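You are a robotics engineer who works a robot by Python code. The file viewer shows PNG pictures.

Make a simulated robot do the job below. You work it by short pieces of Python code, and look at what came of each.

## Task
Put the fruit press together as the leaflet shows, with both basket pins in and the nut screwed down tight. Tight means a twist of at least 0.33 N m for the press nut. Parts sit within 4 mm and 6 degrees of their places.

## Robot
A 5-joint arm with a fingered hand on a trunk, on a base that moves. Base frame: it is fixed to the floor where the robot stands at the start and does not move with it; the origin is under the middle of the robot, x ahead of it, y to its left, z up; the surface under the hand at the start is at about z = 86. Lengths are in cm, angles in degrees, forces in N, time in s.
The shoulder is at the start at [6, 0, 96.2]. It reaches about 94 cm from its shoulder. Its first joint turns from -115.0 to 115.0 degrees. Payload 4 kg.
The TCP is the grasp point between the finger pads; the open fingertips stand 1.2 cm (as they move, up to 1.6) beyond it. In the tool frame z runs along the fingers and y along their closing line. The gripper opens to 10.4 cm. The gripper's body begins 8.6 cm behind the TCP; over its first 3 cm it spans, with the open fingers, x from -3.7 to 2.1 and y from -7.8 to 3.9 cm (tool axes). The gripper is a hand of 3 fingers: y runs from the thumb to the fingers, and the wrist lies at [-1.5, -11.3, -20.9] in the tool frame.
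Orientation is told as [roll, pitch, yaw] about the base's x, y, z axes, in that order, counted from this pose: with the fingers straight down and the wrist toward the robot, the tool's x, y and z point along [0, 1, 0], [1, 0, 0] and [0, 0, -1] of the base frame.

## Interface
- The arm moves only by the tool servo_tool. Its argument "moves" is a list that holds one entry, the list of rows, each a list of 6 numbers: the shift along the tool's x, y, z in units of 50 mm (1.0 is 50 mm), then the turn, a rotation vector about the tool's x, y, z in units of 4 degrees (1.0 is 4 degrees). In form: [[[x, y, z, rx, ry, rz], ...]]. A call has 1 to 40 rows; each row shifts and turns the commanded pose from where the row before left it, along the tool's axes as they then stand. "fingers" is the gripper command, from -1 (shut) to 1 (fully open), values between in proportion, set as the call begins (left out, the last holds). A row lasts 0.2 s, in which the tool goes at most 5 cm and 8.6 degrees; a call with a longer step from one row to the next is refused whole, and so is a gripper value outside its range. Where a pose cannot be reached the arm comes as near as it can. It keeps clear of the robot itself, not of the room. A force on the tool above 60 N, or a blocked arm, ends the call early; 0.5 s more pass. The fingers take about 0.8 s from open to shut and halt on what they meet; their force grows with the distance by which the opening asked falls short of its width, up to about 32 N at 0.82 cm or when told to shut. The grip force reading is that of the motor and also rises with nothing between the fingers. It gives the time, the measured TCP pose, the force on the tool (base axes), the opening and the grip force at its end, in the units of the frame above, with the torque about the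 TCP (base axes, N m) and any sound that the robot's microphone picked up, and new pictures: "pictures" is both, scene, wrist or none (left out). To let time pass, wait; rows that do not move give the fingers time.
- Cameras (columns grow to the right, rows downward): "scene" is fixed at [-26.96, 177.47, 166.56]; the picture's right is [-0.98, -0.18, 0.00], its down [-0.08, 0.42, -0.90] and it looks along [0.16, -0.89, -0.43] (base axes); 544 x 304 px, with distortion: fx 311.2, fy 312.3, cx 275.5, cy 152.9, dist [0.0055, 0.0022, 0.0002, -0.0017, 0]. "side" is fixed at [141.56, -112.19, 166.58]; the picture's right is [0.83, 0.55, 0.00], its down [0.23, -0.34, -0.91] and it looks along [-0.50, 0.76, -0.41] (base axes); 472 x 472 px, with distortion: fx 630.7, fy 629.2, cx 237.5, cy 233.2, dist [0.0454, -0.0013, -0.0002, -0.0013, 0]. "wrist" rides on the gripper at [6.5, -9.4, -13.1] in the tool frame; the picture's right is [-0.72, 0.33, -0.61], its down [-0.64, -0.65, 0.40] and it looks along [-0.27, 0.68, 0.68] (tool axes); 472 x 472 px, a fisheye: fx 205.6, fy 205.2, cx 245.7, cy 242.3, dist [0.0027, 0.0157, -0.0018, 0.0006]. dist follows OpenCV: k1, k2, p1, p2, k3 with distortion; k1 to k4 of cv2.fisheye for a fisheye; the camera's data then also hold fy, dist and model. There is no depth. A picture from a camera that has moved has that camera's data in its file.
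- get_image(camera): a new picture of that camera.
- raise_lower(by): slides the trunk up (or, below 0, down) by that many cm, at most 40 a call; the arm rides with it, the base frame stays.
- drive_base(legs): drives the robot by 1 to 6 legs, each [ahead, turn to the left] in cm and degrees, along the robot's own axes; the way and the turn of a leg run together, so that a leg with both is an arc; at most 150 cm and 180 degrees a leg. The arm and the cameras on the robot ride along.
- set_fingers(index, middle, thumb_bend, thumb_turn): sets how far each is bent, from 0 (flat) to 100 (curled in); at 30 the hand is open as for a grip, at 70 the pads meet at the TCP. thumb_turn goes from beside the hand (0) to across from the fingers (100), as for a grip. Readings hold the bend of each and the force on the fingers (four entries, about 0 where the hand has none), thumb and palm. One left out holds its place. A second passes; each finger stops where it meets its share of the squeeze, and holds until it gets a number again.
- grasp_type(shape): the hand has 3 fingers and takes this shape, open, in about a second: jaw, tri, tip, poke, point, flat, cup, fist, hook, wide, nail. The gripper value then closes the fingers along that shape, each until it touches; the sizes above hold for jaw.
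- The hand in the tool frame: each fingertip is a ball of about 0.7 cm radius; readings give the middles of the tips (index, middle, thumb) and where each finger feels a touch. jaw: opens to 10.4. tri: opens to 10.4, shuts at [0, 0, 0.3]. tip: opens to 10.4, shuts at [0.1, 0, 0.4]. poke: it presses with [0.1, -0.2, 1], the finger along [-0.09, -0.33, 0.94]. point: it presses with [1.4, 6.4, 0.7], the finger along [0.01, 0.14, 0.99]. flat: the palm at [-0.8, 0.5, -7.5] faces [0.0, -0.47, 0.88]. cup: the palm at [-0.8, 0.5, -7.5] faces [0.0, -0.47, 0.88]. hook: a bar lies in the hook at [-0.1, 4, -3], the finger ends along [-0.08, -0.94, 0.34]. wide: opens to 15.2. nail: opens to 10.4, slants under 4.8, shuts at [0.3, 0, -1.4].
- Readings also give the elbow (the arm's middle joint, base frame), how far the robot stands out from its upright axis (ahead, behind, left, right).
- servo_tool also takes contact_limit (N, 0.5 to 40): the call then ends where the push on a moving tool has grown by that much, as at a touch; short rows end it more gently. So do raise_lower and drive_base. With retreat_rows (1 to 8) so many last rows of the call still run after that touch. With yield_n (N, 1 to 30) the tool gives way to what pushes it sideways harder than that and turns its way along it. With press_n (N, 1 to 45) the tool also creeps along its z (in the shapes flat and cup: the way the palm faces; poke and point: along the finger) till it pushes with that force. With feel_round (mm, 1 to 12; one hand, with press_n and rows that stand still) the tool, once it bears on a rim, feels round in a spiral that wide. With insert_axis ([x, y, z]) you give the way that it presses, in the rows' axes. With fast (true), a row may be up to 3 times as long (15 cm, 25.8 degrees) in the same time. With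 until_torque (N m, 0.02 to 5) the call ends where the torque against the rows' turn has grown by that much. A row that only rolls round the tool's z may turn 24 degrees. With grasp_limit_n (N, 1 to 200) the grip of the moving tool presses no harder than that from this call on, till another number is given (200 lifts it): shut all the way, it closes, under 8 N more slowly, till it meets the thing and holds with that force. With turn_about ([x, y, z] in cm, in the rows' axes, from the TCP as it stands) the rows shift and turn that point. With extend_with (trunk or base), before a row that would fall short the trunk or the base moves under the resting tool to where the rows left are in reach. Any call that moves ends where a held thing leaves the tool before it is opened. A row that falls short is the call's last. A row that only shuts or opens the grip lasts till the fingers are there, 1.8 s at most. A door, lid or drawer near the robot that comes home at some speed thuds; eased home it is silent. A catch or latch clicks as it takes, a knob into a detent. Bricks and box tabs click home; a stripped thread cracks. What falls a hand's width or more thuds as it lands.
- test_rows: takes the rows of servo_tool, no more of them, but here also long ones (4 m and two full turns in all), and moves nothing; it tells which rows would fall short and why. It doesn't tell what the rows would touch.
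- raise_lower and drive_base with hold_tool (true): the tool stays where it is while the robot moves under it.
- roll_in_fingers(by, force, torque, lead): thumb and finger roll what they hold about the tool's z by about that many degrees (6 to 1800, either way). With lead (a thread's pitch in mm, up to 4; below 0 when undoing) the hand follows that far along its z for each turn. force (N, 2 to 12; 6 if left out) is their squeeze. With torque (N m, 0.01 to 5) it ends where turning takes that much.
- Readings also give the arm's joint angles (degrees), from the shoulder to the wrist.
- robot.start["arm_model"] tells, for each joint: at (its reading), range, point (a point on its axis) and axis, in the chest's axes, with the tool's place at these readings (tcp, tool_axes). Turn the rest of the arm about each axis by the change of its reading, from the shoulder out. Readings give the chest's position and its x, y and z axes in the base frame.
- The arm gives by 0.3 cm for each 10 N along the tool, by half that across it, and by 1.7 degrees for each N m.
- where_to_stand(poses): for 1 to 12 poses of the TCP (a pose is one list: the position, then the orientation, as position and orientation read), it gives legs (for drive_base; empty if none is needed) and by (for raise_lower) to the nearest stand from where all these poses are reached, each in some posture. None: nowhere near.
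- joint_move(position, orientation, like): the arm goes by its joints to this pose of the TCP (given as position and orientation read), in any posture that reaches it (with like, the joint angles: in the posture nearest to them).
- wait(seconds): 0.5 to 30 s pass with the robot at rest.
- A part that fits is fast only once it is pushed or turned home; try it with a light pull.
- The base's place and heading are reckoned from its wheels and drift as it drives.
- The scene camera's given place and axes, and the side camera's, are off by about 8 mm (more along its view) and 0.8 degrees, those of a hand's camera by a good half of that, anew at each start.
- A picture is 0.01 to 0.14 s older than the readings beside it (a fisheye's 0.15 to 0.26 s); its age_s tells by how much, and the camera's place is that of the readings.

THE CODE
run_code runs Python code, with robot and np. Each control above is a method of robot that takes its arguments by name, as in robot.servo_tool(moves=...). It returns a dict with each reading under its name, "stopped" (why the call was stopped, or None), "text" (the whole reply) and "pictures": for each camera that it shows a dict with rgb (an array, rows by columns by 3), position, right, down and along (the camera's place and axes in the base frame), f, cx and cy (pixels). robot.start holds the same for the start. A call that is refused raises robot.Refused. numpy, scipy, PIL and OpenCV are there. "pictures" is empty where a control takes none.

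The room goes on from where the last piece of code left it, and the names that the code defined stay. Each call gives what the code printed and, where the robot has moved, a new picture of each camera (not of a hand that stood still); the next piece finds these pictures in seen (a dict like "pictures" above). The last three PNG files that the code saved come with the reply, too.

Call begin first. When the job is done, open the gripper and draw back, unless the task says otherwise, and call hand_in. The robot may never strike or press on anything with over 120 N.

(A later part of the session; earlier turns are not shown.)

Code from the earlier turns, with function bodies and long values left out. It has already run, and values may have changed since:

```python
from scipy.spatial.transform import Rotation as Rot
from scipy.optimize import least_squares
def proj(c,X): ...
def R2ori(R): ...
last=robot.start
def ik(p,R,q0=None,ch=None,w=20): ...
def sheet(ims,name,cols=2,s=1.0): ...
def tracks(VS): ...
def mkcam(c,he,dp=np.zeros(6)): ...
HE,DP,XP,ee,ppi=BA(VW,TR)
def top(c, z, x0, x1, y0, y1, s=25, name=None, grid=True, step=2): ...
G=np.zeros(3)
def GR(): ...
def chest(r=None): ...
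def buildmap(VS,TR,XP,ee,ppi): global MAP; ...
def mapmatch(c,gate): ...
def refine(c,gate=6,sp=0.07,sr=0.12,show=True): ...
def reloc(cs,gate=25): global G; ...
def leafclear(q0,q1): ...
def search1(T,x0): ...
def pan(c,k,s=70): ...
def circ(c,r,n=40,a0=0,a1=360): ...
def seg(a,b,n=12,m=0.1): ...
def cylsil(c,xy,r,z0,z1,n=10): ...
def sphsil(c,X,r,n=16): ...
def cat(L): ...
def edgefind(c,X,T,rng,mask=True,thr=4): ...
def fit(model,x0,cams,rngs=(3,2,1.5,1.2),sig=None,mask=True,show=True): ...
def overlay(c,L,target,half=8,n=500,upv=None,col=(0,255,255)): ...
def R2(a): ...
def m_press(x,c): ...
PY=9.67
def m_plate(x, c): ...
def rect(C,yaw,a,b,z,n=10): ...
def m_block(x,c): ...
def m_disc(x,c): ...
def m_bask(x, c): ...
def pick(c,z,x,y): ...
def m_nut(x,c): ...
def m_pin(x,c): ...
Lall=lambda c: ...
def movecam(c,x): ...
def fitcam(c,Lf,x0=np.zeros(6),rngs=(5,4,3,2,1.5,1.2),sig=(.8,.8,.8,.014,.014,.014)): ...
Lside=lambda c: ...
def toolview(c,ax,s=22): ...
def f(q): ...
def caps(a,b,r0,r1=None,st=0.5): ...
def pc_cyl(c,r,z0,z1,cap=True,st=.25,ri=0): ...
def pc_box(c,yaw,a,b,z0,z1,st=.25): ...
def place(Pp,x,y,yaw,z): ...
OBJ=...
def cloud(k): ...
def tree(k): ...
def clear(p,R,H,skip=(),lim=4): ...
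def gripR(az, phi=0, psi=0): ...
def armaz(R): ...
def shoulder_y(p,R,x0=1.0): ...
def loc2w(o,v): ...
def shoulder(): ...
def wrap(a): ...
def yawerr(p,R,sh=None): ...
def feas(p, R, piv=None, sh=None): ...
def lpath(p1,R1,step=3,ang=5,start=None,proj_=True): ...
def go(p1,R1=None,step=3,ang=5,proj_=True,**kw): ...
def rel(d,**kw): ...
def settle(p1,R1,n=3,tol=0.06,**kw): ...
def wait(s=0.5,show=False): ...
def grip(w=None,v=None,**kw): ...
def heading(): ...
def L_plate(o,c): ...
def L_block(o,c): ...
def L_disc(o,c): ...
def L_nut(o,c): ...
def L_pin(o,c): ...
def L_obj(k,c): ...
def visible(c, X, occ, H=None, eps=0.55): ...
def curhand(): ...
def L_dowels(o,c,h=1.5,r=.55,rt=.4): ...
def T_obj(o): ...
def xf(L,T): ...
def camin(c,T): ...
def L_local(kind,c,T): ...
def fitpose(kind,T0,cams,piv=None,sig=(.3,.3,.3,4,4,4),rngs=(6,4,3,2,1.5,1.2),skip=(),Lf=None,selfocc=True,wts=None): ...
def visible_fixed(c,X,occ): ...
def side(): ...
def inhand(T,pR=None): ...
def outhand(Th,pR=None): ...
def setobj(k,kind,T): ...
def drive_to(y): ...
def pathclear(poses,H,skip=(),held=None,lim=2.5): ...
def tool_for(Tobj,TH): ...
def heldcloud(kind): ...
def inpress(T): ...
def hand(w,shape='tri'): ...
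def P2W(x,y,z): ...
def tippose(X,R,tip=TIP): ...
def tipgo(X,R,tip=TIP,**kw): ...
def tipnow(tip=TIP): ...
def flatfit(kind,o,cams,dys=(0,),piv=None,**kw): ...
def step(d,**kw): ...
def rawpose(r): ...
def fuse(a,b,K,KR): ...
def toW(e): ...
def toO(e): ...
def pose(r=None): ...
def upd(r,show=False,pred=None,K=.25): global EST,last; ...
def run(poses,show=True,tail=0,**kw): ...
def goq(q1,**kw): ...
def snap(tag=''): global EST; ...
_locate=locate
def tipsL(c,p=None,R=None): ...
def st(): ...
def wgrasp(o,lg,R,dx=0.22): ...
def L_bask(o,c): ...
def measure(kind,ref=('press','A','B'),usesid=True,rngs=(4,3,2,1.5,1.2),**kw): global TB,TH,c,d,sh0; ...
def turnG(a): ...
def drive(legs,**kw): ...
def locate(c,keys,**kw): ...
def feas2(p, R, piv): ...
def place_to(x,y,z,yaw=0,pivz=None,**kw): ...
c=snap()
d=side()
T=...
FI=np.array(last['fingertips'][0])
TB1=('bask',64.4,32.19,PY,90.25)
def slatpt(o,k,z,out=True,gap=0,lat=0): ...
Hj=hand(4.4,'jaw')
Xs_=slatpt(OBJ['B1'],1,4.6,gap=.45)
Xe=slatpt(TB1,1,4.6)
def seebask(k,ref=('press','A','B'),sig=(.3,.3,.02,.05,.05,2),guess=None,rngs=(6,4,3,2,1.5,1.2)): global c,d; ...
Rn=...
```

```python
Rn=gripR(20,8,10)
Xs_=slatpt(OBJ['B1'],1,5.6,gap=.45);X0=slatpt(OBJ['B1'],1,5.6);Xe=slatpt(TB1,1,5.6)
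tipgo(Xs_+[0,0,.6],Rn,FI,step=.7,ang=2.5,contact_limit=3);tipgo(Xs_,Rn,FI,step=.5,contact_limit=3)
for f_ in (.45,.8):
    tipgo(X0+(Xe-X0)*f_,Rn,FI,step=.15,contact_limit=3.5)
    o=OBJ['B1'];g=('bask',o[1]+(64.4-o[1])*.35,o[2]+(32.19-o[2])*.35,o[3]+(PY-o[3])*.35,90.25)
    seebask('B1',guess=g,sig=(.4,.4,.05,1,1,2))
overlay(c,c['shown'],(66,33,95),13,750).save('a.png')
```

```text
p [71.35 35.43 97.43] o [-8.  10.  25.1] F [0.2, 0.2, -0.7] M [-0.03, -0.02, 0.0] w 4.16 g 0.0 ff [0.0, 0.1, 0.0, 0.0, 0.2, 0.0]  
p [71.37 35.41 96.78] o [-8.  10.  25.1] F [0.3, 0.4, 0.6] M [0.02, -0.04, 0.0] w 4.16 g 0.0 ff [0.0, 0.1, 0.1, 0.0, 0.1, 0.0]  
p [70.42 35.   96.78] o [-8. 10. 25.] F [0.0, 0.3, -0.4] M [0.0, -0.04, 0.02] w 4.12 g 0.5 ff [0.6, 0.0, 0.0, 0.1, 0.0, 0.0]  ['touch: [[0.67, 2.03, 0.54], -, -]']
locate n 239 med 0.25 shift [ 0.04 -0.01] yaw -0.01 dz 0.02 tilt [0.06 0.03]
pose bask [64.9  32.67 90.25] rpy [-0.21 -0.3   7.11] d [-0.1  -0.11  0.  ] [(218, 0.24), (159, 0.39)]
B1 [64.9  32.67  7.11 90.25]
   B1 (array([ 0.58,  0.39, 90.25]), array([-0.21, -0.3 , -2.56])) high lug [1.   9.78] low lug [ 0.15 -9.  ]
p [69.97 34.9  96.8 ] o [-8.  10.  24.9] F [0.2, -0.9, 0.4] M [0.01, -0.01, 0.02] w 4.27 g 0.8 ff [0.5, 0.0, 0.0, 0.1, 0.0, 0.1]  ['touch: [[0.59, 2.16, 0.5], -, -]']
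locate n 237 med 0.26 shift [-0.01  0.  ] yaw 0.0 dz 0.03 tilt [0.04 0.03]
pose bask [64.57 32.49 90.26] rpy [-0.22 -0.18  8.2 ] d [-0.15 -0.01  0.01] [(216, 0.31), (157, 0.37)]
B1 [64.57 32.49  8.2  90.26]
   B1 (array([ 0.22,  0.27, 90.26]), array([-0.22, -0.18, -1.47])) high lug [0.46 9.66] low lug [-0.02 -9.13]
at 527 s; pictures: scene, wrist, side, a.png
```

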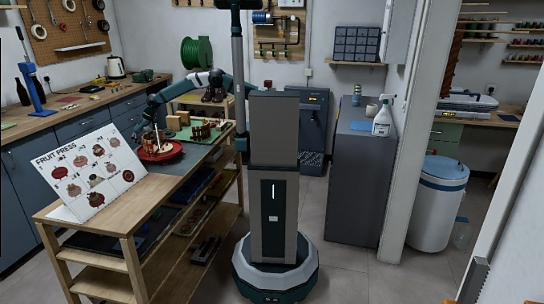

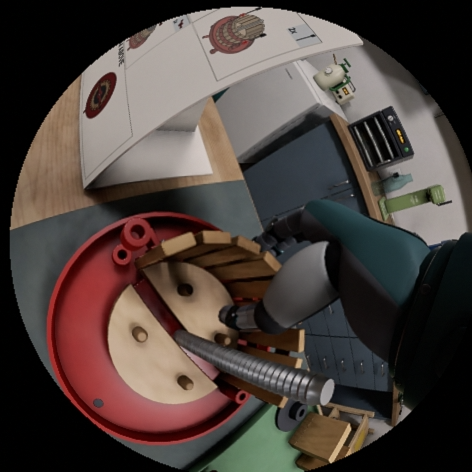

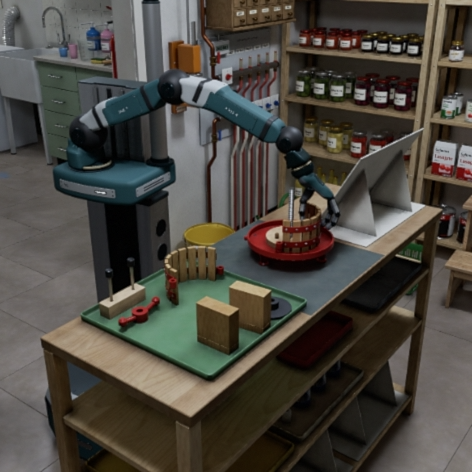

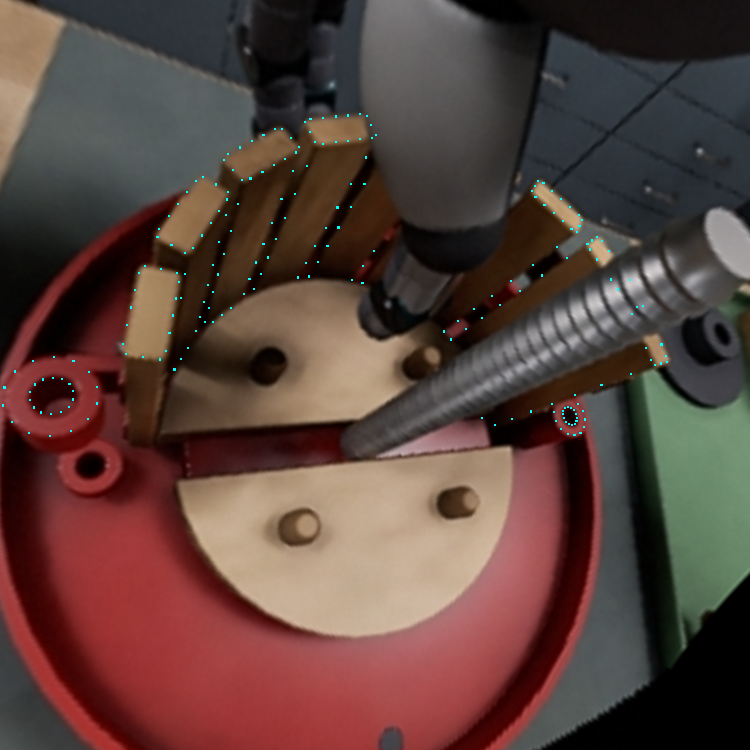

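```python
def plan_push(o,tg,ks=range(-3,4),sides=(True,False),cone=30):
    best=[];com=loc2w(o,(4.85,0,0))[:2];lug=[loc2w(o,(0,s*9.4,0))[:2] for s in(1,-1)];err=np.concatenate([loc2w(tg,(0,s*9.4,0))[:2]-l for s,l in zip((1,-1),lug)])
    pr=lambda v:np.array([-v[1],v[0]])
    for k in ks:
        for out in sides:
            cp=loc2w(o,R2(20*k)@[8 if out else 7.2,0,0])[:2];r=cp-com
            for a in np.arange(-cone,cone+1,3):
                F=(R2(o[3]+20*k+a)@[-1 if out else 1,0,0])[:2];th=(r[0]*F[1]-r[1]*F[0])/34
                J=np.concatenate([F+th*pr(l-com) for l in lug]);s=max(0,J@err/(J@J))
                best.append((np.linalg.norm(err-s*J)+abs(a)*.0007,k,out,a,s*(F+th*pr(r))))
    best.sort(key=lambda b:b[0]);print('err',err,'best',[(round(b[0],2),b[1],b[2],int(b[3])) for b in best[:4]]);return best[0]
b=plan_push(OBJ['B1'],TB1,sides=(True,));k=b[1];u=np.r_[b[4],0];print(u)
Rn=gripR(30,12,12)
Xs_=slatpt(OBJ['B1'],k,5.6,gap=.5);X0=slatpt(OBJ['B1'],k,5.6)
print(clear(*tippose(Xs_,Rn,FI),Hj,lim=2),clear(*tippose(X0+u,Rn,FI),Hj,lim=2),R2ori(tippose(Xs_,Rn,FI)[1]))
```

```text
err [-0.41 -0.34  0.06 -0.26] best [(np.float64(0.02), 2, True, -6), (np.float64(0.02), 2, True, -3), (np.float64(0.03), 2, True, -9), (np.float64(0.03), 2, True, 0)]
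[-0.33 -0.16  0.  ]
{'B1': (0.17, (-1.1, 2.9, 0.4))} {'press': (1.8, (0.0, -2.9, 0.3)), 'B1': (-0.37, (-1.1, 3.2, 0.2))} [-12.    12.    35.15]
at 527 s; pictures: none, as the robot has not moved
```

```python
tipgo(slatpt(OBJ['B1'],1,5.8,gap=.6),gripR(20,8,10),FI,step=.4)
upd(robot.set_fingers(middle=34));wait();print(last['fingertips'],last['bend'],last['finger forces']);FI=np.array(last['fingertips'][0])
tipgo(slatpt(OBJ['B1'],1.5,5.7,gap=.7),gripR(25,10,11),FI,step=.6,ang=2,contact_limit=3)
tipgo(Xs_,Rn,FI,step=.6,ang=2,contact_limit=3);seebask('B1',rngs=(3,2,1.5,1.2))
b=plan_push(OBJ['B1'],TB1,ks=[2],sides=(True,));u=np.r_[b[4],0];X0=slatpt(OBJ['B1'],2,5.6)
tipgo(X0+u*.7,Rn,FI,step=.12,contact_limit=3.5);seebask('B1',rngs=(5,4,3,2,1.5,1.2))
```

```text
p [70.52 35.23 96.97] o [-8.  10.  25.1] F [0.0, 0.7, 0.5] M [-0.02, -0.01, 0.02] w 4.17 g 0.1 ff [0.1, 0.0, 0.0, 0.0, 0.1, 0.0]  
[[0.67, 2.78, 0.42], [-1.01, 5.31, 0.39], [0.02, -2.92, 0.28]] [54.0, 35.0, 50.0, 100.0] [0.1, 0.0, 0.1, 0.0, 0.1, 0.0]
p [70.04 36.47 97.  ] o [-10.   11.   30.2] F [0.0, 0.2, 0.1] M [0.01, 0.02, 0.0] w 4.25 g 0.1 ff [0.0, 0.0, 0.1, 0.1, 0.0, 0.1]  
p [68.92 37.41 96.95] o [-12.   12.1  35.2] F [-0.4, 0.1, 0.2] M [-0.02, 0.0, -0.01] w 4.25 g 0.0 ff [0.0, 0.0, 0.0, 0.0, 0.0, 0.0]  
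locate n 251 med 0.3 shift [ 0.03 -0.04] yaw -0.01 dz -0.01 tilt [0.04 0.06]
pose bask [64.47 32.47 90.27] rpy [-0.02 -0.01  8.65] d [-0.11 -0.02  0.02] [(197, 0.26), (161, 0.31)]
B1 [64.47 32.47  8.65 90.27]
   B1 (array([ 0.11,  0.26, 90.27]), array([-0.02, -0.01, -1.02])) high lug [0.28 9.66] low lug [-0.05 -9.14]
err [-0.23 -0.3   0.1  -0.25] best [(np.float64(0.07), 2, True, 9), (np.float64(0.07), 2, True, 12), (np.float64(0.07), 2, True, 6), (np.float64(0.08), 2, True, 3)]
p [68.29 36.93 96.98] o [-12.   12.1  35. ] F [0.5, 0.6, 0.3] M [0.0, -0.02, -0.02] w 4.26 g 0.3 ff [0.7, 0.1, 0.0, 0.0, 0.0, 0.0]  ['touch: [[0.47, 2.21, 0.49], -, -]']
locate n 248 med 0.27 shift [-0.04  0.12] yaw -0.02 dz 0.04 tilt [0.02 0.08]
pose bask [64.44 32.41 90.26] rpy [-0.01 -0.01  8.61] d [-0.03 -0.05  0.01] [(200, 0.28), (159, 0.43)]
B1 [64.44 32.41  8.61 90.26]
   B1 (array([ 0.08,  0.21, 90.26]), array([-0.01, -0.01, -1.06])) high lug [0.25 9.61] low lug [-0.1  -9.19]
at 534 s; pictures: scene, wrist, side
```

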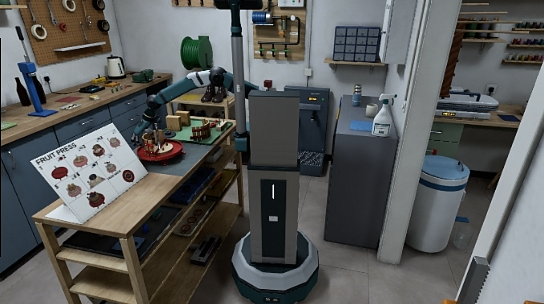

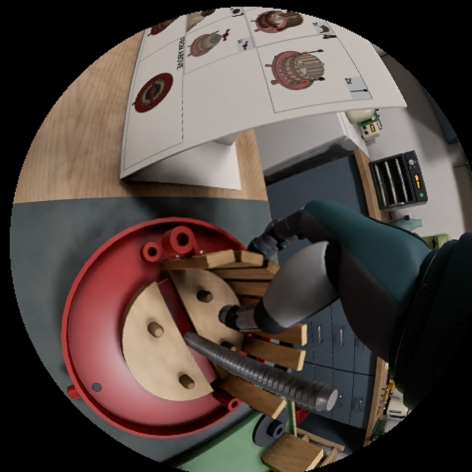

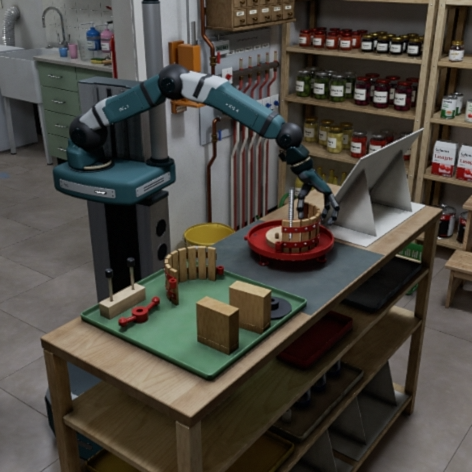

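```python
b=plan_push(OBJ['B1'],TB1,ks=[2],sides=(True,),cone=24);u=np.r_[b[4],0];print(u)
rel(u*.9,step=.08);seebask('B1',rngs=(5,4,3,2,1.5,1.2))
rel(R2(50)@[.8,0,0],step=.4);rel([0,0,6.5],step=1.2,contact_limit=3)
go(P2W(3,2,112),gripR(10,0,10),step=2)
seebask('B1',rngs=(3,2,1.5,1.2))
for k in 'AB':
    T=fitpose('plate',T_obj(OBJ[k]),[c],sig=(.2,.2,.02,.05,.05,2),skip=[k],rngs=(2,1.5,1.2));print(k,inpress(T))
overlay(c,L_obj('B1',c)+L_obj('press',c),(66,33,95),13,900).save('a.png')
```

```text
err [-0.21 -0.25  0.13 -0.19] best [(np.float64(0.1), 2, True, 0), (np.float64(0.1), 2, True, 3), (np.float64(0.1), 2, True, 6), (np.float64(0.11), 2, True, -3)]
[-0.2  -0.12  0.  ]
p [68.06 36.93 97.05] o [-11.9  12.1  35.1] F [0.0, 0.5, 0.6] M [-0.01, -0.01, -0.01] w 4.23 g 0.1 ff [0.9, 0.1, 0.0, 0.1, 0.0, 0.0]  ['touch: [[0.38, 2.27, 0.58], -, -]']
locate n 251 med 0.27 shift [-0.03 -0.09] yaw -0.03 dz -0.08 tilt [0.03 0.05]
pose bask [64.3  32.21 90.26] rpy [-0.01 -0.    8.66] d [-0.14 -0.2   0.01] [(190, 0.26), (167, 0.34)]
B1 [64.3  32.21  8.66 90.26]
   B1 (array([-0.09,  0.04, 90.26]), array([-0.01, -0.  , -1.01])) high lug [0.07 9.44] low lug [-0.26 -9.36]
p [68.55 37.45 96.96] o [-11.8  12.2  35.1] F [-0.3, 0.2, -1.2] M [-0.01, -0.03, -0.06] w 4.18 g 0.0 ff [0.0, 0.0, 0.0, 0.1, 0.0, 0.0]  
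p [ 68.54  37.49 103.48] o [-11.8  12.2  35. ] F [-0.4, 0.1, -0.1] M [-0.02, 0.01, -0.02] w 4.23 g 0.1 ff [0.0, 0.0, 0.0, 0.0, 0.0, 0.0]  
p [ 67.06  35.   112.01] o [ 0.2  9.7 10.6] F [-0.1, -0.3, -0.5] M [-0.01, 0.02, -0.01] w 4.23 g 0.0 ff [0.0, 0.1, 0.0, 0.1, 0.0, 0.0]  
locate n 243 med 0.21 shift [-0.07 -0.04] yaw -0.0 dz -0.01 tilt [-0.01  0.  ]
pose bask [64.31 32.18 90.25] rpy [-0.    0.    8.69] d [ 0.01 -0.03  0.  ] [(228, 0.16), (183, 0.26)]
B1 [64.31 32.18  8.69 90.25]
   B1 (array([-0.09,  0.01, 90.25]), array([-0.  ,  0.  , -0.98])) high lug [0.07 9.41] low lug [-0.25 -9.39]
pose plate [64.32 32.31 90.25] rpy [ 0.    0.   10.03] d [-0.01  0.25 -0.  ] [(71, 0.19)]
A (array([-0.06,  0.14, 90.25]), array([0.  , 0.  , 0.36]))
pose plate [64.49 32.15 90.25] rpy [  -0.     -0.   -169.56] d [ 0.05 -0.03  0.  ] [(103, 0.26)]
B (array([ 0.08, -0.05, 90.25]), array([  -0.  ,   -0.  , -179.23]))
at 542 s; pictures: scene, wrist, side, a.png
```

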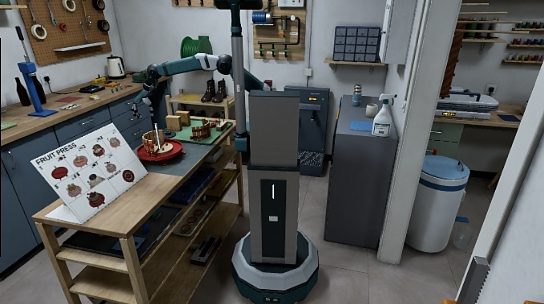

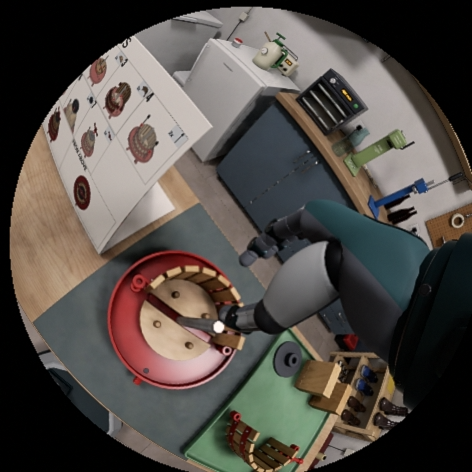

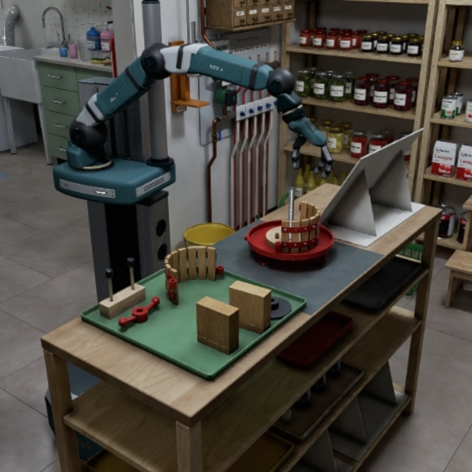

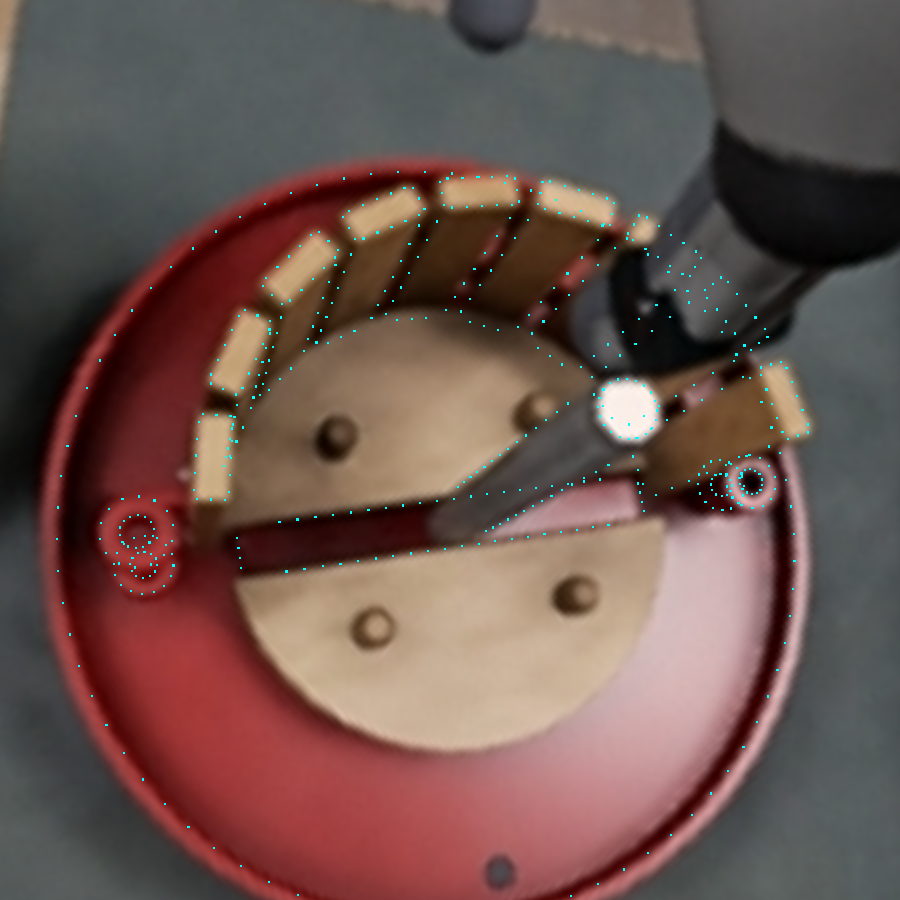

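```python
setobj('A','plate',fitpose('plate',T_obj(OBJ['A']),[c],sig=(.2,.2,.02,.05,.05,2),skip=['A'],rngs=(3,2,1.5,1.2)))
b=plan_push(OBJ['B1'],TB1,ks=range(-4,5),cone=30);print(b)
for k in (-1,-2,-3): print(plan_push(OBJ['B1'],TB1,ks=[k],sides=(False,),cone=33))
FT_=np.array(last['fingertips'][2]);Hj=hand(4.4,'jaw')
for k in (-1,-2,-3):
  for phi,psi in ((0,0),(-10,0),(-15,5),(-20,5)):
    a=tippose(slatpt(OBJ['B1'],k,6.5,out=False,gap=.4),gripR(0,phi,psi),FT_);print(k,phi,psi,R2ori(a[1]).round(),clear(*a,Hj,lim=2),clear(*a,Hj[Hj[:,2]<-1.5],['press'],2))
```

```text
pose plate [64.32 32.31 90.25] rpy [ 0.    0.   10.03] d [-0.01  0.25 -0.  ] [(71, 0.19)]
A [64.32 32.31 10.03 90.25]
err [-0.07 -0.02  0.25  0.03] best [(np.float64(0.13), -1, False, 30), (np.float64(0.13), -1, False, 27), (np.float64(0.14), -1, False, 24), (np.float64(0.14), -2, False, 30)]
(np.float64(0.12675246433944587), -1, False, np.int64(30), array([0.15, 0.07]))
err [-0.07 -0.02  0.25  0.03] best [(np.float64(0.12), -1, False, 33), (np.float64(0.13), -1, False, 30), (np.float64(0.13), -1, False, 27), (np.float64(0.14), -1, False, 24)]
(np.float64(0.12256241071547744), -1, False, np.int64(33), array([0.15, 0.08]))
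err [-0.07 -0.02  0.25  0.03] best [(np.float64(0.13), -2, False, 33), (np.float64(0.14), -2, False, 30), (np.float64(0.14), -2, False, 27), (np.float64(0.15), -2, False, 24)]
(np.float64(0.13417401519792077), -2, False, np.int64(33), array([0.15, 0.02]))
err [-0.07 -0.02  0.25  0.03] best [(np.float64(0.17), -3, False, 33), (np.float64(0.17), -3, False, 30), (np.float64(0.17), -3, False, 27), (np.float64(0.17), -3, False, 24)]
(np.float64(0.165053588702011), -3, False, np.int64(33), array([ 0.14, -0.02]))
-1 0 0 [0. 0. 7.] {'B1': (0.4, (0.0, -2.9, 0.3))} {'B1': (0.75, (0.0, -3.4, -1.8))}
-1 -10 0 [10.  0. -7.] {'B1': (0.41, (0.0, -2.9, 0.3))} {'B1': (0.75, (0.0, -3.4, -1.8))}
-1 -15 5 [ 15.   5. -16.] {'B1': (0.41, (0.0, -2.9, 0.3))} {'B1': (0.65, (0.0, -3.4, -1.8))}
-1 -20 5 [ 20.   5. -22.] {'B1': (0.41, (0.0, -2.9, 0.3))} {'B1': (0.75, (0.0, -3.4, -1.8))}
-2 0 0 [0. 0. 6.] {'B1': (0.4, (0.0, -2.9, 0.3))} {'B1': (0.67, (0.0, -3.4, -1.8))}
-2 -10 0 [10. -0. -9.] {'B1': (0.4, (0.0, -2.9, 0.3))} {'B1': (0.6, (0.0, -3.4, -1.8))}
-2 -15 5 [ 15.   5. -18.] {'B1': (0.41, (0.0, -2.9, 0.3))} {'B1': (0.41, (0.1, -3.5, -2.7))}
-2 -20 5 [ 20.   5. -24.] {'B1': (0.41, (0.0, -2.9, 0.3))} {'B1': (0.45, (0.1, -3.5, -3.2))}
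-3 0 0 [0. 0. 4.] {'B1': (0.39, (0.0, -2.9, 0.3))} {'B1': (0.56, (0.0, -3.4, -1.8))}
-3 -10 0 [ 10.   0. -10.] {'B1': (0.4, (0.0, -2.9, 0.3))} {'B1': (0.4, (0.1, -3.5, -2.7))}
-3 -15 5 [ 15.   5. -19.] {'B1': (0.16, (0.1, -3.5, -2.7))} {'B1': (0.16, (0.1, -3.5, -2.7))}
-3 -20 5 [ 20.   5. -25.] {'B1': (0.12, (0.1, -3.5, -3.2))} {'B1': (0.12, (0.1, -3.5, -3.2))}
at 542 s; pictures: none, as the robot has not moved
```

```python
Rn=gripR(0,-10,0);en_=R2(OBJ['B1'][3])@[-.985,-.174,0]
def endpt(o,gap=0,z=7.3): return loc2w(o,(.325,-7.66,z))+en_*(.72+gap)
a=tippose(endpt(OBJ['B1'],.6),Rn,FT_);cl=pathclear([(a[0]+[0,0,z],a[1]) for z in range(0,14)],hand(6,'jaw'));print(cl,R2ori(a[1]))
Hh_=hand(4.4,'jaw');print(clear(*a,Hh_))
if min(v[0] for v in clear(*a,Hh_).values())>.3:
    p,R=pose();go([p[0],p[1],113],R);go([a[0][0],a[0][1],113],a[1]);tipgo(endpt(OBJ['B1'],.6)+[0,0,4],Rn,FT_,step=2,contact_limit=3)
    seebask('B1',rngs=(2,1.5,1.2))
    tipgo(endpt(OBJ['B1'],.6),Rn,FT_,step=1,contact_limit=3);tipgo(endpt(OBJ['B1'],.12),Rn,FT_,step=.2);seebask('B1',rngs=(2,1.5,1.2))
    overlay(c,c['shown'],(66,30,95),13,900).save('a.png')
```

```text
{'B1': (1.3, (0.0, -3.7, 0.3), (67.4, 23.5, 97.8))} [ 10.     0.   -12.58]
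{'B1': (0.62, (0.0, -2.9, 0.3))}
p [ 67.    34.93 113.02] o [ 0.2  9.7 10.5] F [0.3, 0.4, 0.5] M [-0.03, 0.01, 0.0] w 4.23 g 0.1 ff [0.1, 0.0, 0.0, 0.1, 0.1, 0.1]  
p [ 66.9   23.35 113.44] o [  9.8   0.2 -12.3] F [0.3, -0.8, 0.7] M [0.01, 0.0, 0.03] w 4.23 g 0.0 ff [0.1, 0.0, 0.0, 0.0, 0.0, 0.0]  
p [ 67.44  23.49 101.82] o [  9.9  -0.3 -12.3] F [0.0, -0.3, 0.1] M [0.01, -0.02, -0.02] w 4.23 g 0.1 ff [0.0, 0.1, 0.1, 0.0, 0.0, 0.0]  
locate n 264 med 0.23 shift [0.06 0.01] yaw 0.02 dz 0.02 tilt [-0.1  0.1]
pose bask [64.31 32.18 90.26] rpy [-0.   -0.01  8.29] d [ 0.   -0.    0.01] [(306, 0.21), (161, 0.28)]
B1 [64.31 32.18  8.29 90.26]
   B1 (array([-0.09,  0.01, 90.26]), array([-0.  , -0.01, -1.38])) high lug [0.14 9.4 ] low lug [-0.31 -9.39]
p [67.5  23.28 97.58] o [ 10.   -0.1 -12.6] F [0.0, -0.1, -0.5] M [-0.04, -0.01, 0.01] w 4.23 g 0.1 ff [0.1, 0.0, 0.1, 0.0, 0.0, 0.0]  
p [67.76 23.69 97.83] o [ 10.    0.1 -12.4] F [0.2, -0.4, -0.5] M [0.0, -0.06, 0.02] w 4.23 g 0.1 ff [0.1, 0.0, 0.0, 0.0, 0.1, 0.0]  
locate n 249 med 0.25 shift [-0.05  0.06] yaw -0.01 dz 0.07 tilt [0.08 0.14]
pose bask [64.32 32.18 90.26] rpy [ 0.01 -0.01  8.76] d [ 0.   -0.    0.01] [(264, 0.26), (158, 0.28)]
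B1 [64.32 32.18  8.76 90.26]
   B1 (array([-0.08, -0.  , 90.26]), array([ 0.01, -0.01, -0.91])) high lug [0.07 9.4 ] low lug [-0.23 -9.4 ]
at 554 s; pictures: scene, wrist, side, a.png
```

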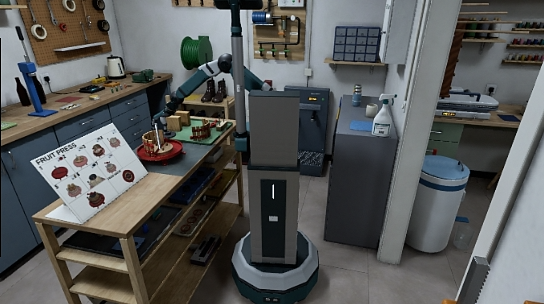

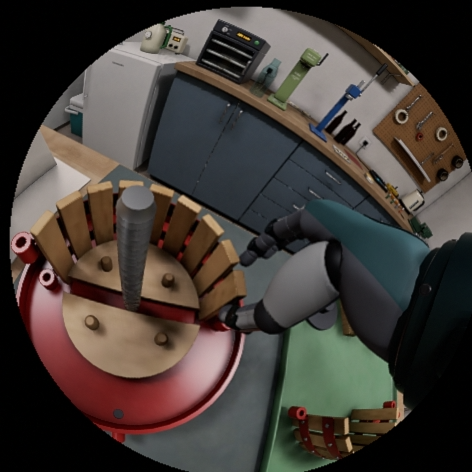

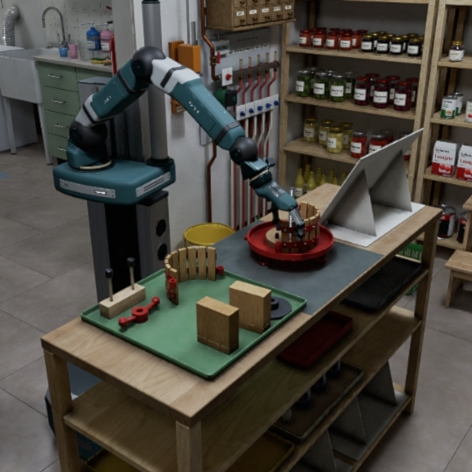

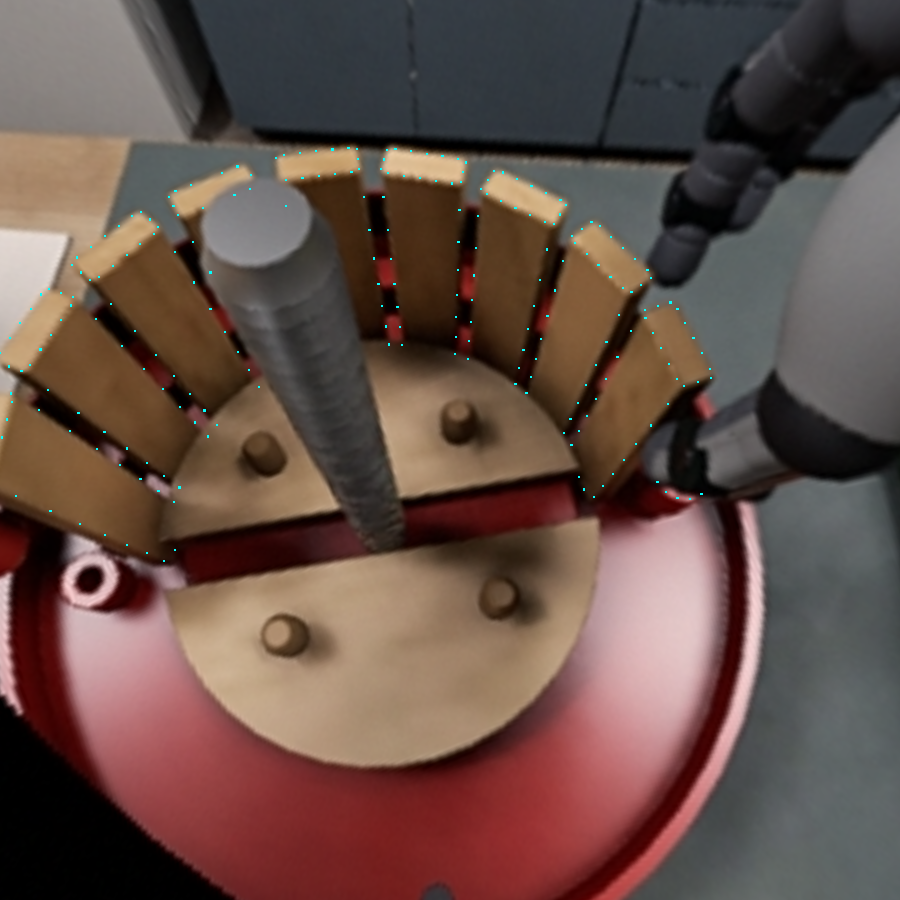

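```python
_oldloc=_locate
def _locate(c,keys,rngs=(6,4,3,2,1.5,1.2),occ=None,update=True,sig=(1.5,1.5,.02),extra=()):
    global G
    occ=[cloud(k) for k in (list(OBJ)+['press'] if occ is None else occ)]+list(extra);H=c.setdefault('H',curhand())
    def cam(x):
        Rg=Rot.from_rotvec([0,0,x[2]]).as_matrix();d=dict(c);d['Rt']=Rg@c['Rt'];d['pt']=c['pt']+[x[0],x[1],0];return mkcam(d,HE,x[3:])
    sg=np.r_[sig,.06,.06,.08,np.radians([.13,.13,.2])];x=np.zeros(9)
    for rng in rngs:
        cc=cam(x);X,T=cat([l for k in keys for l in L_obj(k,cc)]);v=visible(cc,X,occ,H);X,T=X[v],T[v];o=edgefind(cc,X,T,rng,False)
        def res(x): return ((proj(cam(x),X)-o[0])*o[1]).sum(1)[o[2]]
        def f(x):
            r=res(x);k=rng/4;return np.r_[np.sign(r)*k*np.sqrt(np.log1p((r/k)**2))/0.7,x/sg]
        x=least_squares(f,x,x_scale=sg).x
    r=res(x);cc=cam(x)
    print('locate n',len(r),'med',np.median(np.abs(r)).round(2),'shift',x[:2]+x[3:5],'yaw',np.degrees(x[[2,8]]).round(2),'dz',x[5].round(2),'tilt',np.degrees(x[6:8]))
    if update:
        G[2]+=x[2];G[:2]=(cc['pt']-GR()@c['po'])[:2]
    c.update(cc);c['shown']=[(X,T)];return c
def lugs(k):
    o=OBJ[k];return [inpress((loc2w(o,(0,s*9.4,0)),np.eye(3)))[0][:2] for s in(1,-1)]
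ud=R2(PY)@[.995,-.1,0]
for i in range(7):
    rel(ud*.08,step=.1,show=False);print(last['finger forces']);seebask('B1',rngs=(3,2,1.5,1.2))
    if lugs('B1')[1][0]>-.05: break
```

```text
[0.0, 0.0, 0.0, 0.0, 0.0, 0.0]
locate n 249 med 0.25 shift [ 0.03 -0.06] yaw [-0. -0.] dz -0.03 tilt [0.03 0.09]
pose bask [64.32 32.17 90.26] rpy [-0.   -0.01  8.75] d [ 0.   -0.01  0.01] [(265, 0.26), (158, 0.26)]
B1 [64.32 32.17  8.75 90.26]
   B1 (array([-0.08, -0.01, 90.26]), array([-0.  , -0.01, -0.92])) high lug [0.07 9.39] low lug [-0.23 -9.41]
[0.0, 0.1, 0.0, 0.0, 0.1, 0.1]
locate n 244 med 0.24 shift [-0.05  0.01] yaw [-0.   -0.01] dz -0.01 tilt [0.02 0.1 ]
pose bask [64.32 32.16 90.26] rpy [-0.   -0.    8.89] d [-0.   -0.01  0.01] [(261, 0.26), (159, 0.27)]
B1 [64.32 32.16  8.89 90.26]
   B1 (array([-0.08, -0.02, 90.26]), array([-0.  , -0.  , -0.78])) high lug [0.05 9.38] low lug [-0.21 -9.42]
[0.1, 0.0, 0.0, 0.0, 0.1, 0.0]
locate n 247 med 0.21 shift [ 0.03 -0.02] yaw [-0. -0.] dz -0.04 tilt [0.05 0.04]
pose bask [64.37 32.16 90.26] rpy [ 0.   -0.01  9.11] d [ 0.05 -0.    0.01] [(264, 0.27), (161, 0.26)]
B1 [64.37 32.16  9.11 90.26]
   B1 (array([-0.04, -0.03, 90.26]), array([ 0.  , -0.01, -0.56])) high lug [0.06 9.37] low lug [-0.13 -9.43]
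[0.0, 0.0, 0.0, 0.0, 0.2, 0.0]
locate n 249 med 0.24 shift [0.04 0.01] yaw [-0.   -0.03] dz 0.04 tilt [0.06 0.06]
pose bask [64.38 32.16 90.26] rpy [ 0.   -0.    9.28] d [0.01 0.   0.01] [(267, 0.26), (156, 0.28)]
B1 [64.38 32.16  9.28 90.26]
   B1 (array([-0.02, -0.03, 90.26]), array([ 0.  , -0.  , -0.39])) high lug [0.04 9.37] low lug [-0.09 -9.43]
[0.0, 0.0, 0.0, 0.0, 0.3, 0.0]
locate n 247 med 0.24 shift [-0.02 -0.06] yaw [0.01 0.06] dz -0.0 tilt [0.05 0.05]
pose bask [64.39 32.16 90.26] rpy [ 0.   -0.01  9.24] d [ 0.01 -0.    0.01] [(264, 0.26), (156, 0.29)]
B1 [64.39 32.16  9.24 90.26]
   B1 (array([-0.02, -0.03, 90.26]), array([ 0.  , -0.01, -0.43])) high lug [0.05 9.37] low lug [-0.09 -9.43]
[0.0, 0.1, 0.0, 0.0, 0.3, 0.0]
locate n 248 med 0.23 shift [-0.02  0.02] yaw [0. 0.] dz 0.01 tilt [0.04 0.04]
pose bask [64.39 32.16 90.26] rpy [-0.   -0.01  9.32] d [0.   0.   0.01] [(264, 0.26), (155, 0.3)]
B1 [64.39 32.16  9.32 90.26]
   B1 (array([-0.01, -0.03, 90.26]), array([-0.  , -0.01, -0.35])) high lug [0.04 9.37] low lug [-0.07 -9.43]
[0.0, 0.0, 0.0, 0.1, 0.5, 0.0]
locate n 244 med 0.23 shift [-0.04  0.02] yaw [0.   0.02] dz 0.01 tilt [0.17 0.1 ]
pose bask [64.39 32.14 90.26] rpy [-0.  -0.   9.5] d [ 0.   -0.02  0.01] [(258, 0.25), (158, 0.29)]
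B1 [64.39 32.14  9.5  90.26]
   B1 (array([-0.01, -0.05, 90.26]), array([-0.  , -0.  , -0.17])) high lug [0.01 9.35] low lug [-0.04 -9.45]
at 561 s; pictures: scene, wrist, side
```

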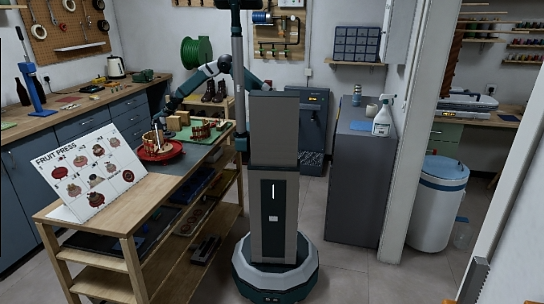

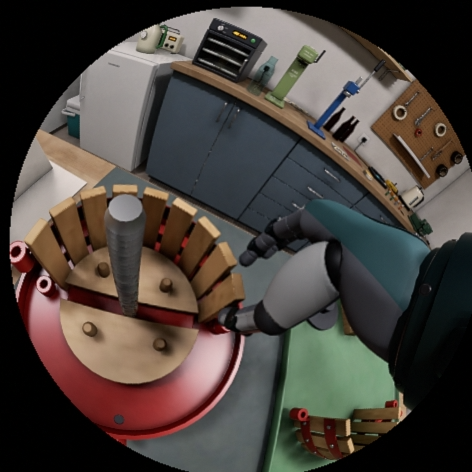

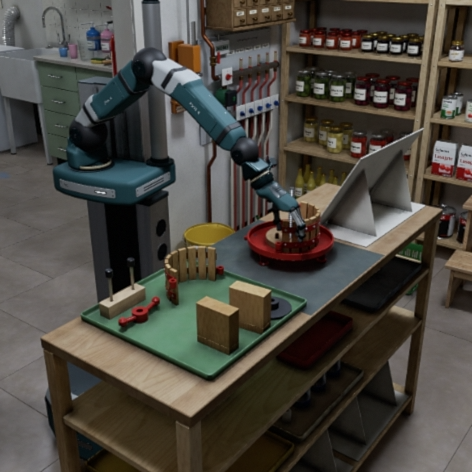

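```python
rel(-ud*.7,step=.3);rel([0,-.3,6],step=1.5,contact_limit=3);rel([0,-3,10],step=2)
upd(robot.grasp_type(shape='jaw'));grip(3.2,grasp_limit_n=16)
R2_=gripR(OBJ['B2'][3]-180,0,-3);lg2=(7.65,0,7.2);p2=wgrasp(OBJ['B2'],lg2,R2_);sy=shoulder_y(p2,R2_,1.7)
To=('bask',64.4,32.19,PY+180,90.25);R_=gripR(PY,0,-3);p_=wgrasp(To,lg2,R_);print(sy,clear(p2,R2_,hand(3.2,'jaw')),shoulder_y(p_,R_,0),clear(p_,R_,hand(2.6,'jaw')))
go([50,18,114],gripR(0));drive_to(sy)
go(p2+[0,0,12],R2_);wait();c=snap();reloc(c);locate(c,['B2','K1','K2','disc','nut','press','holder'])
print(R2ori(feas(p2,R2_)[1]),R2ori(R2_),ik(*feas(p2,R2_)))
```

```text
p [67.48 23.58 97.91] o [ 10.7   0.5 -13.5] F [-0.4, 0.5, 0.1] M [-0.01, 0.01, -0.01] w 4.43 g 0.1 ff [0.1, 0.0, 0.0, 0.0, 0.1, 0.0]  
p [ 67.49  23.27 103.88] o [ 10.7   0.4 -13.8] F [0.2, -0.1, 0.0] M [-0.03, 0.02, -0.03] w 4.43 g 0.0 ff [0.1, 0.0, 0.0, 0.0, 0.0, 0.0]  
p [ 67.43  20.34 113.83] o [ 10.8   0.3 -16.5] F [-0.5, -0.7, -0.4] M [0.0, -0.01, 0.03] w 4.43 g 0.1 ff [0.1, 0.1, 0.1, 0.1, 0.0, 0.1]  
p [ 67.42  20.36 113.83] o [ 10.8   0.2 -16.5] F [0.0, -0.8, 0.8] M [0.02, 0.01, -0.01] w 3.0 g 0.0 ff [0.0, 0.0, 0.1, 0.0, 0.0, 0.0]  ['mean force: [-0.25, 0.24, -0.04]']
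   tips [[0.65, 2.08, 0.37], [-1.08, 2.29, 0.37], [0.07, -1.98, 0.17]]
-0.08118178799623754 {'B2': (0.96, (0.0, -2.3, 0.3))} 19.765997366845514 {'press': (1.45, (-1.2, 4.9, -3.4))}
p [ 49.94  17.98 114.09] o [ 0.1 -0.  -4.8] F [0.7, 0.7, 0.2] M [-0.01, -0.01, 0.01] w 3.12 g 0.1 ff [0.0, 0.0, 0.1, 0.0, 0.0, 0.0]  
drive None base [  1.23   6.03 115.4 ] heading -84.07 shoulder [1.85 0.06] []
p [ 48.44  -0.08 105.99] o [ 0.1 -3.  -2.2] F [-0.3, -0.4, 0.2] M [0.0, 0.03, 0.0] w 3.13 g 0.1 ff [0.0, 0.0, 0.0, 0.1, 0.1, 0.0]  
reloc n 37 inl 24 med 0.74 G [0.12 0.46] 0.35 tcp shift [0.07 0.26 0.  ]
locate n 500 med 0.21 shift [-0.04 -0.15] yaw [0.15 0.  ] dz 0.02 tilt [0.15 0.1 ]
[ 0.   -3.   -2.29] [ 0. -3. -2.] (array([-81.91,  22.81, 133.74, -16.55,   0.12]), np.float64(0.008737015590115487), np.float64(0.0960222166856334))
at 576 s; pictures: scene, wrist, side
```

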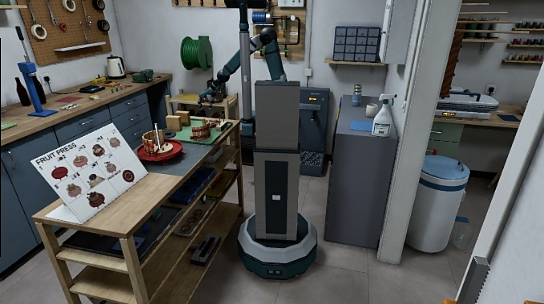

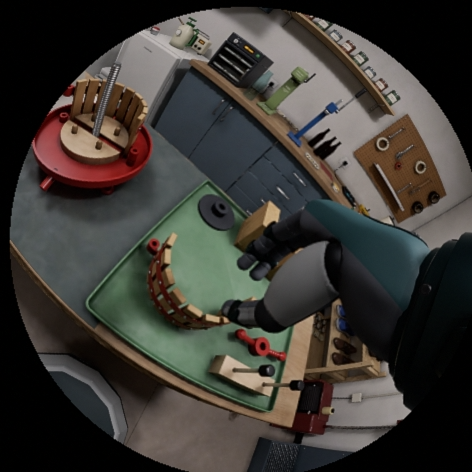

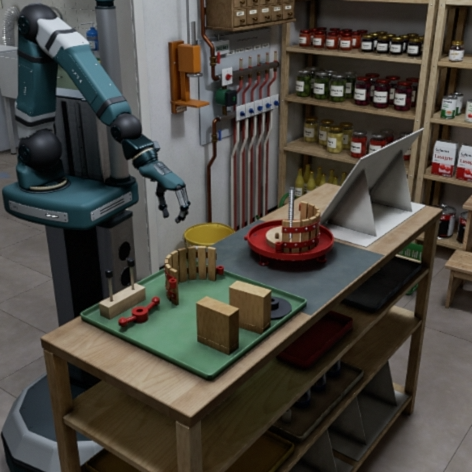

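```python
go(p2+[0,0,4.5],R2_,step=2);wait();c=snap();locate(c,['B2','disc','holder','nut'],rngs=(2,1.5,1.2))
go(p2,R2_,step=1,contact_limit=3);print(p2)
TH=inhand(T_obj(OBJ['B2']));oB2=OBJ.pop('B2')
grip(v=-1,grasp_limit_n=16);wait(1,show=True);print(last['fingertips'])
rel([0,0,2],step=0.5);wait(2,show=True);print(last['fingertips'])
c=snap();d=side();TB=fitpose('bask',outhand(TH),[c,d],piv=pose()[0],sig=(.3,.3,.3,5,5,4),rngs=(8,6,4,3,2,1.5,1.2));TH=inhand(TB)
sheet([overlay(c,c['shown'],p2+[3,2,0],11,700),overlay(d,d['shown'],p2+[4,0,0],13,700)],'a.png')
```

```text
p [48.42 -0.06 98.38] o [ 0.  -3.  -2.3] F [0.1, 0.1, -0.2] M [0.0, -0.03, 0.0] w 3.13 g 0.0 ff [0.0, 0.1, 0.0, 0.1, 0.0, 0.0]  
locate n 274 med 0.2 shift [ 0.05 -0.03] yaw [-0.01 -0.08] dz 0.0 tilt [0.01 0.12]
p [48.46 -0.09 93.93] o [ 0.  -3.1 -2.2] F [0.4, -0.9, -0.3] M [-0.03, -0.01, 0.0] w 3.13 g 0.0 ff [0.1, 0.0, 0.0, 0.0, 0.0, 0.0]  
[48.44 -0.06 93.9 ]
p [48.46 -0.09 93.93] o [ 0.  -3.1 -2.2] F [0.7, -0.8, 0.9] M [0.01, -0.01, -0.02] w 0.27 g 16.4 ff [10.8, 4.3, 0.0, 0.1, 14.9, 0.1]  ['mean force: [0.12, -0.01, 0.07]', 'touch: [[0.76, 0.12, 0.35], [-1.12, 0.18, 0.34], [0.0, -0.72, 0.27]]']
   tips [[0.74, 0.66, 0.49], [-1.05, 0.68, 0.42], [0.04, -1.14, 0.36]]
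p [48.46 -0.09 93.93] o [ 0.  -3.1 -2.2] F [0.1, 1.3, -0.3] M [-0.02, -0.05, -0.05] w 0.19 g 16.5 ff [11.1, 4.8, 0.0, 0.0, 15.8, 0.0]  ['mean force: [-0.12, -0.1, 0.08]', 'touch: [[0.82, 0.1, 0.44], [-1.19, 0.2, 0.47], [-0.05, -0.64, 0.31]]']
[[0.94, 0.49, 0.44], [-1.05, 0.68, 0.42], [0.04, -1.14, 0.36]]
p [48.44 -0.08 95.92] o [ 0.  -3.1 -2.2] F [-0.9, -0.1, -2.4] M [-0.03, 0.07, 0.02] w 0.25 g 15.6 ff [10.9, 6.4, 0.1, 0.1, 16.9, 0.0]  ['touch: [[0.94, 0.03, 0.22], [-1.08, 0.48, 0.35], [0.18, -0.7, 0.36]]']
p [48.44 -0.08 95.92] o [ 0.  -3.1 -2.2] F [-0.1, -0.2, -2.6] M [-0.02, 0.1, 0.02] w 0.27 g 15.9 ff [13.0, 6.8, 0.0, 0.0, 19.1, 0.0]  ['mean force: [-0.09, -0.01, -2.16]', 'touch: [[0.96, 0.05, 0.32], [-1.1, 0.44, 0.34], [0.21, -0.81, 0.42]]']
[[1.08, 0.42, 0.39], [-1.0, 0.71, 0.37], [0.1, -1.23, 0.27]]
pose bask [57.48 -0.85 88.65] rpy [   4.24    5.74 -179.1 ] d [ 0.64 -0.12 -0.49] [(54, 0.46), (172, 0.55)]
at 586 s; pictures: scene, wrist, side, a.png
```

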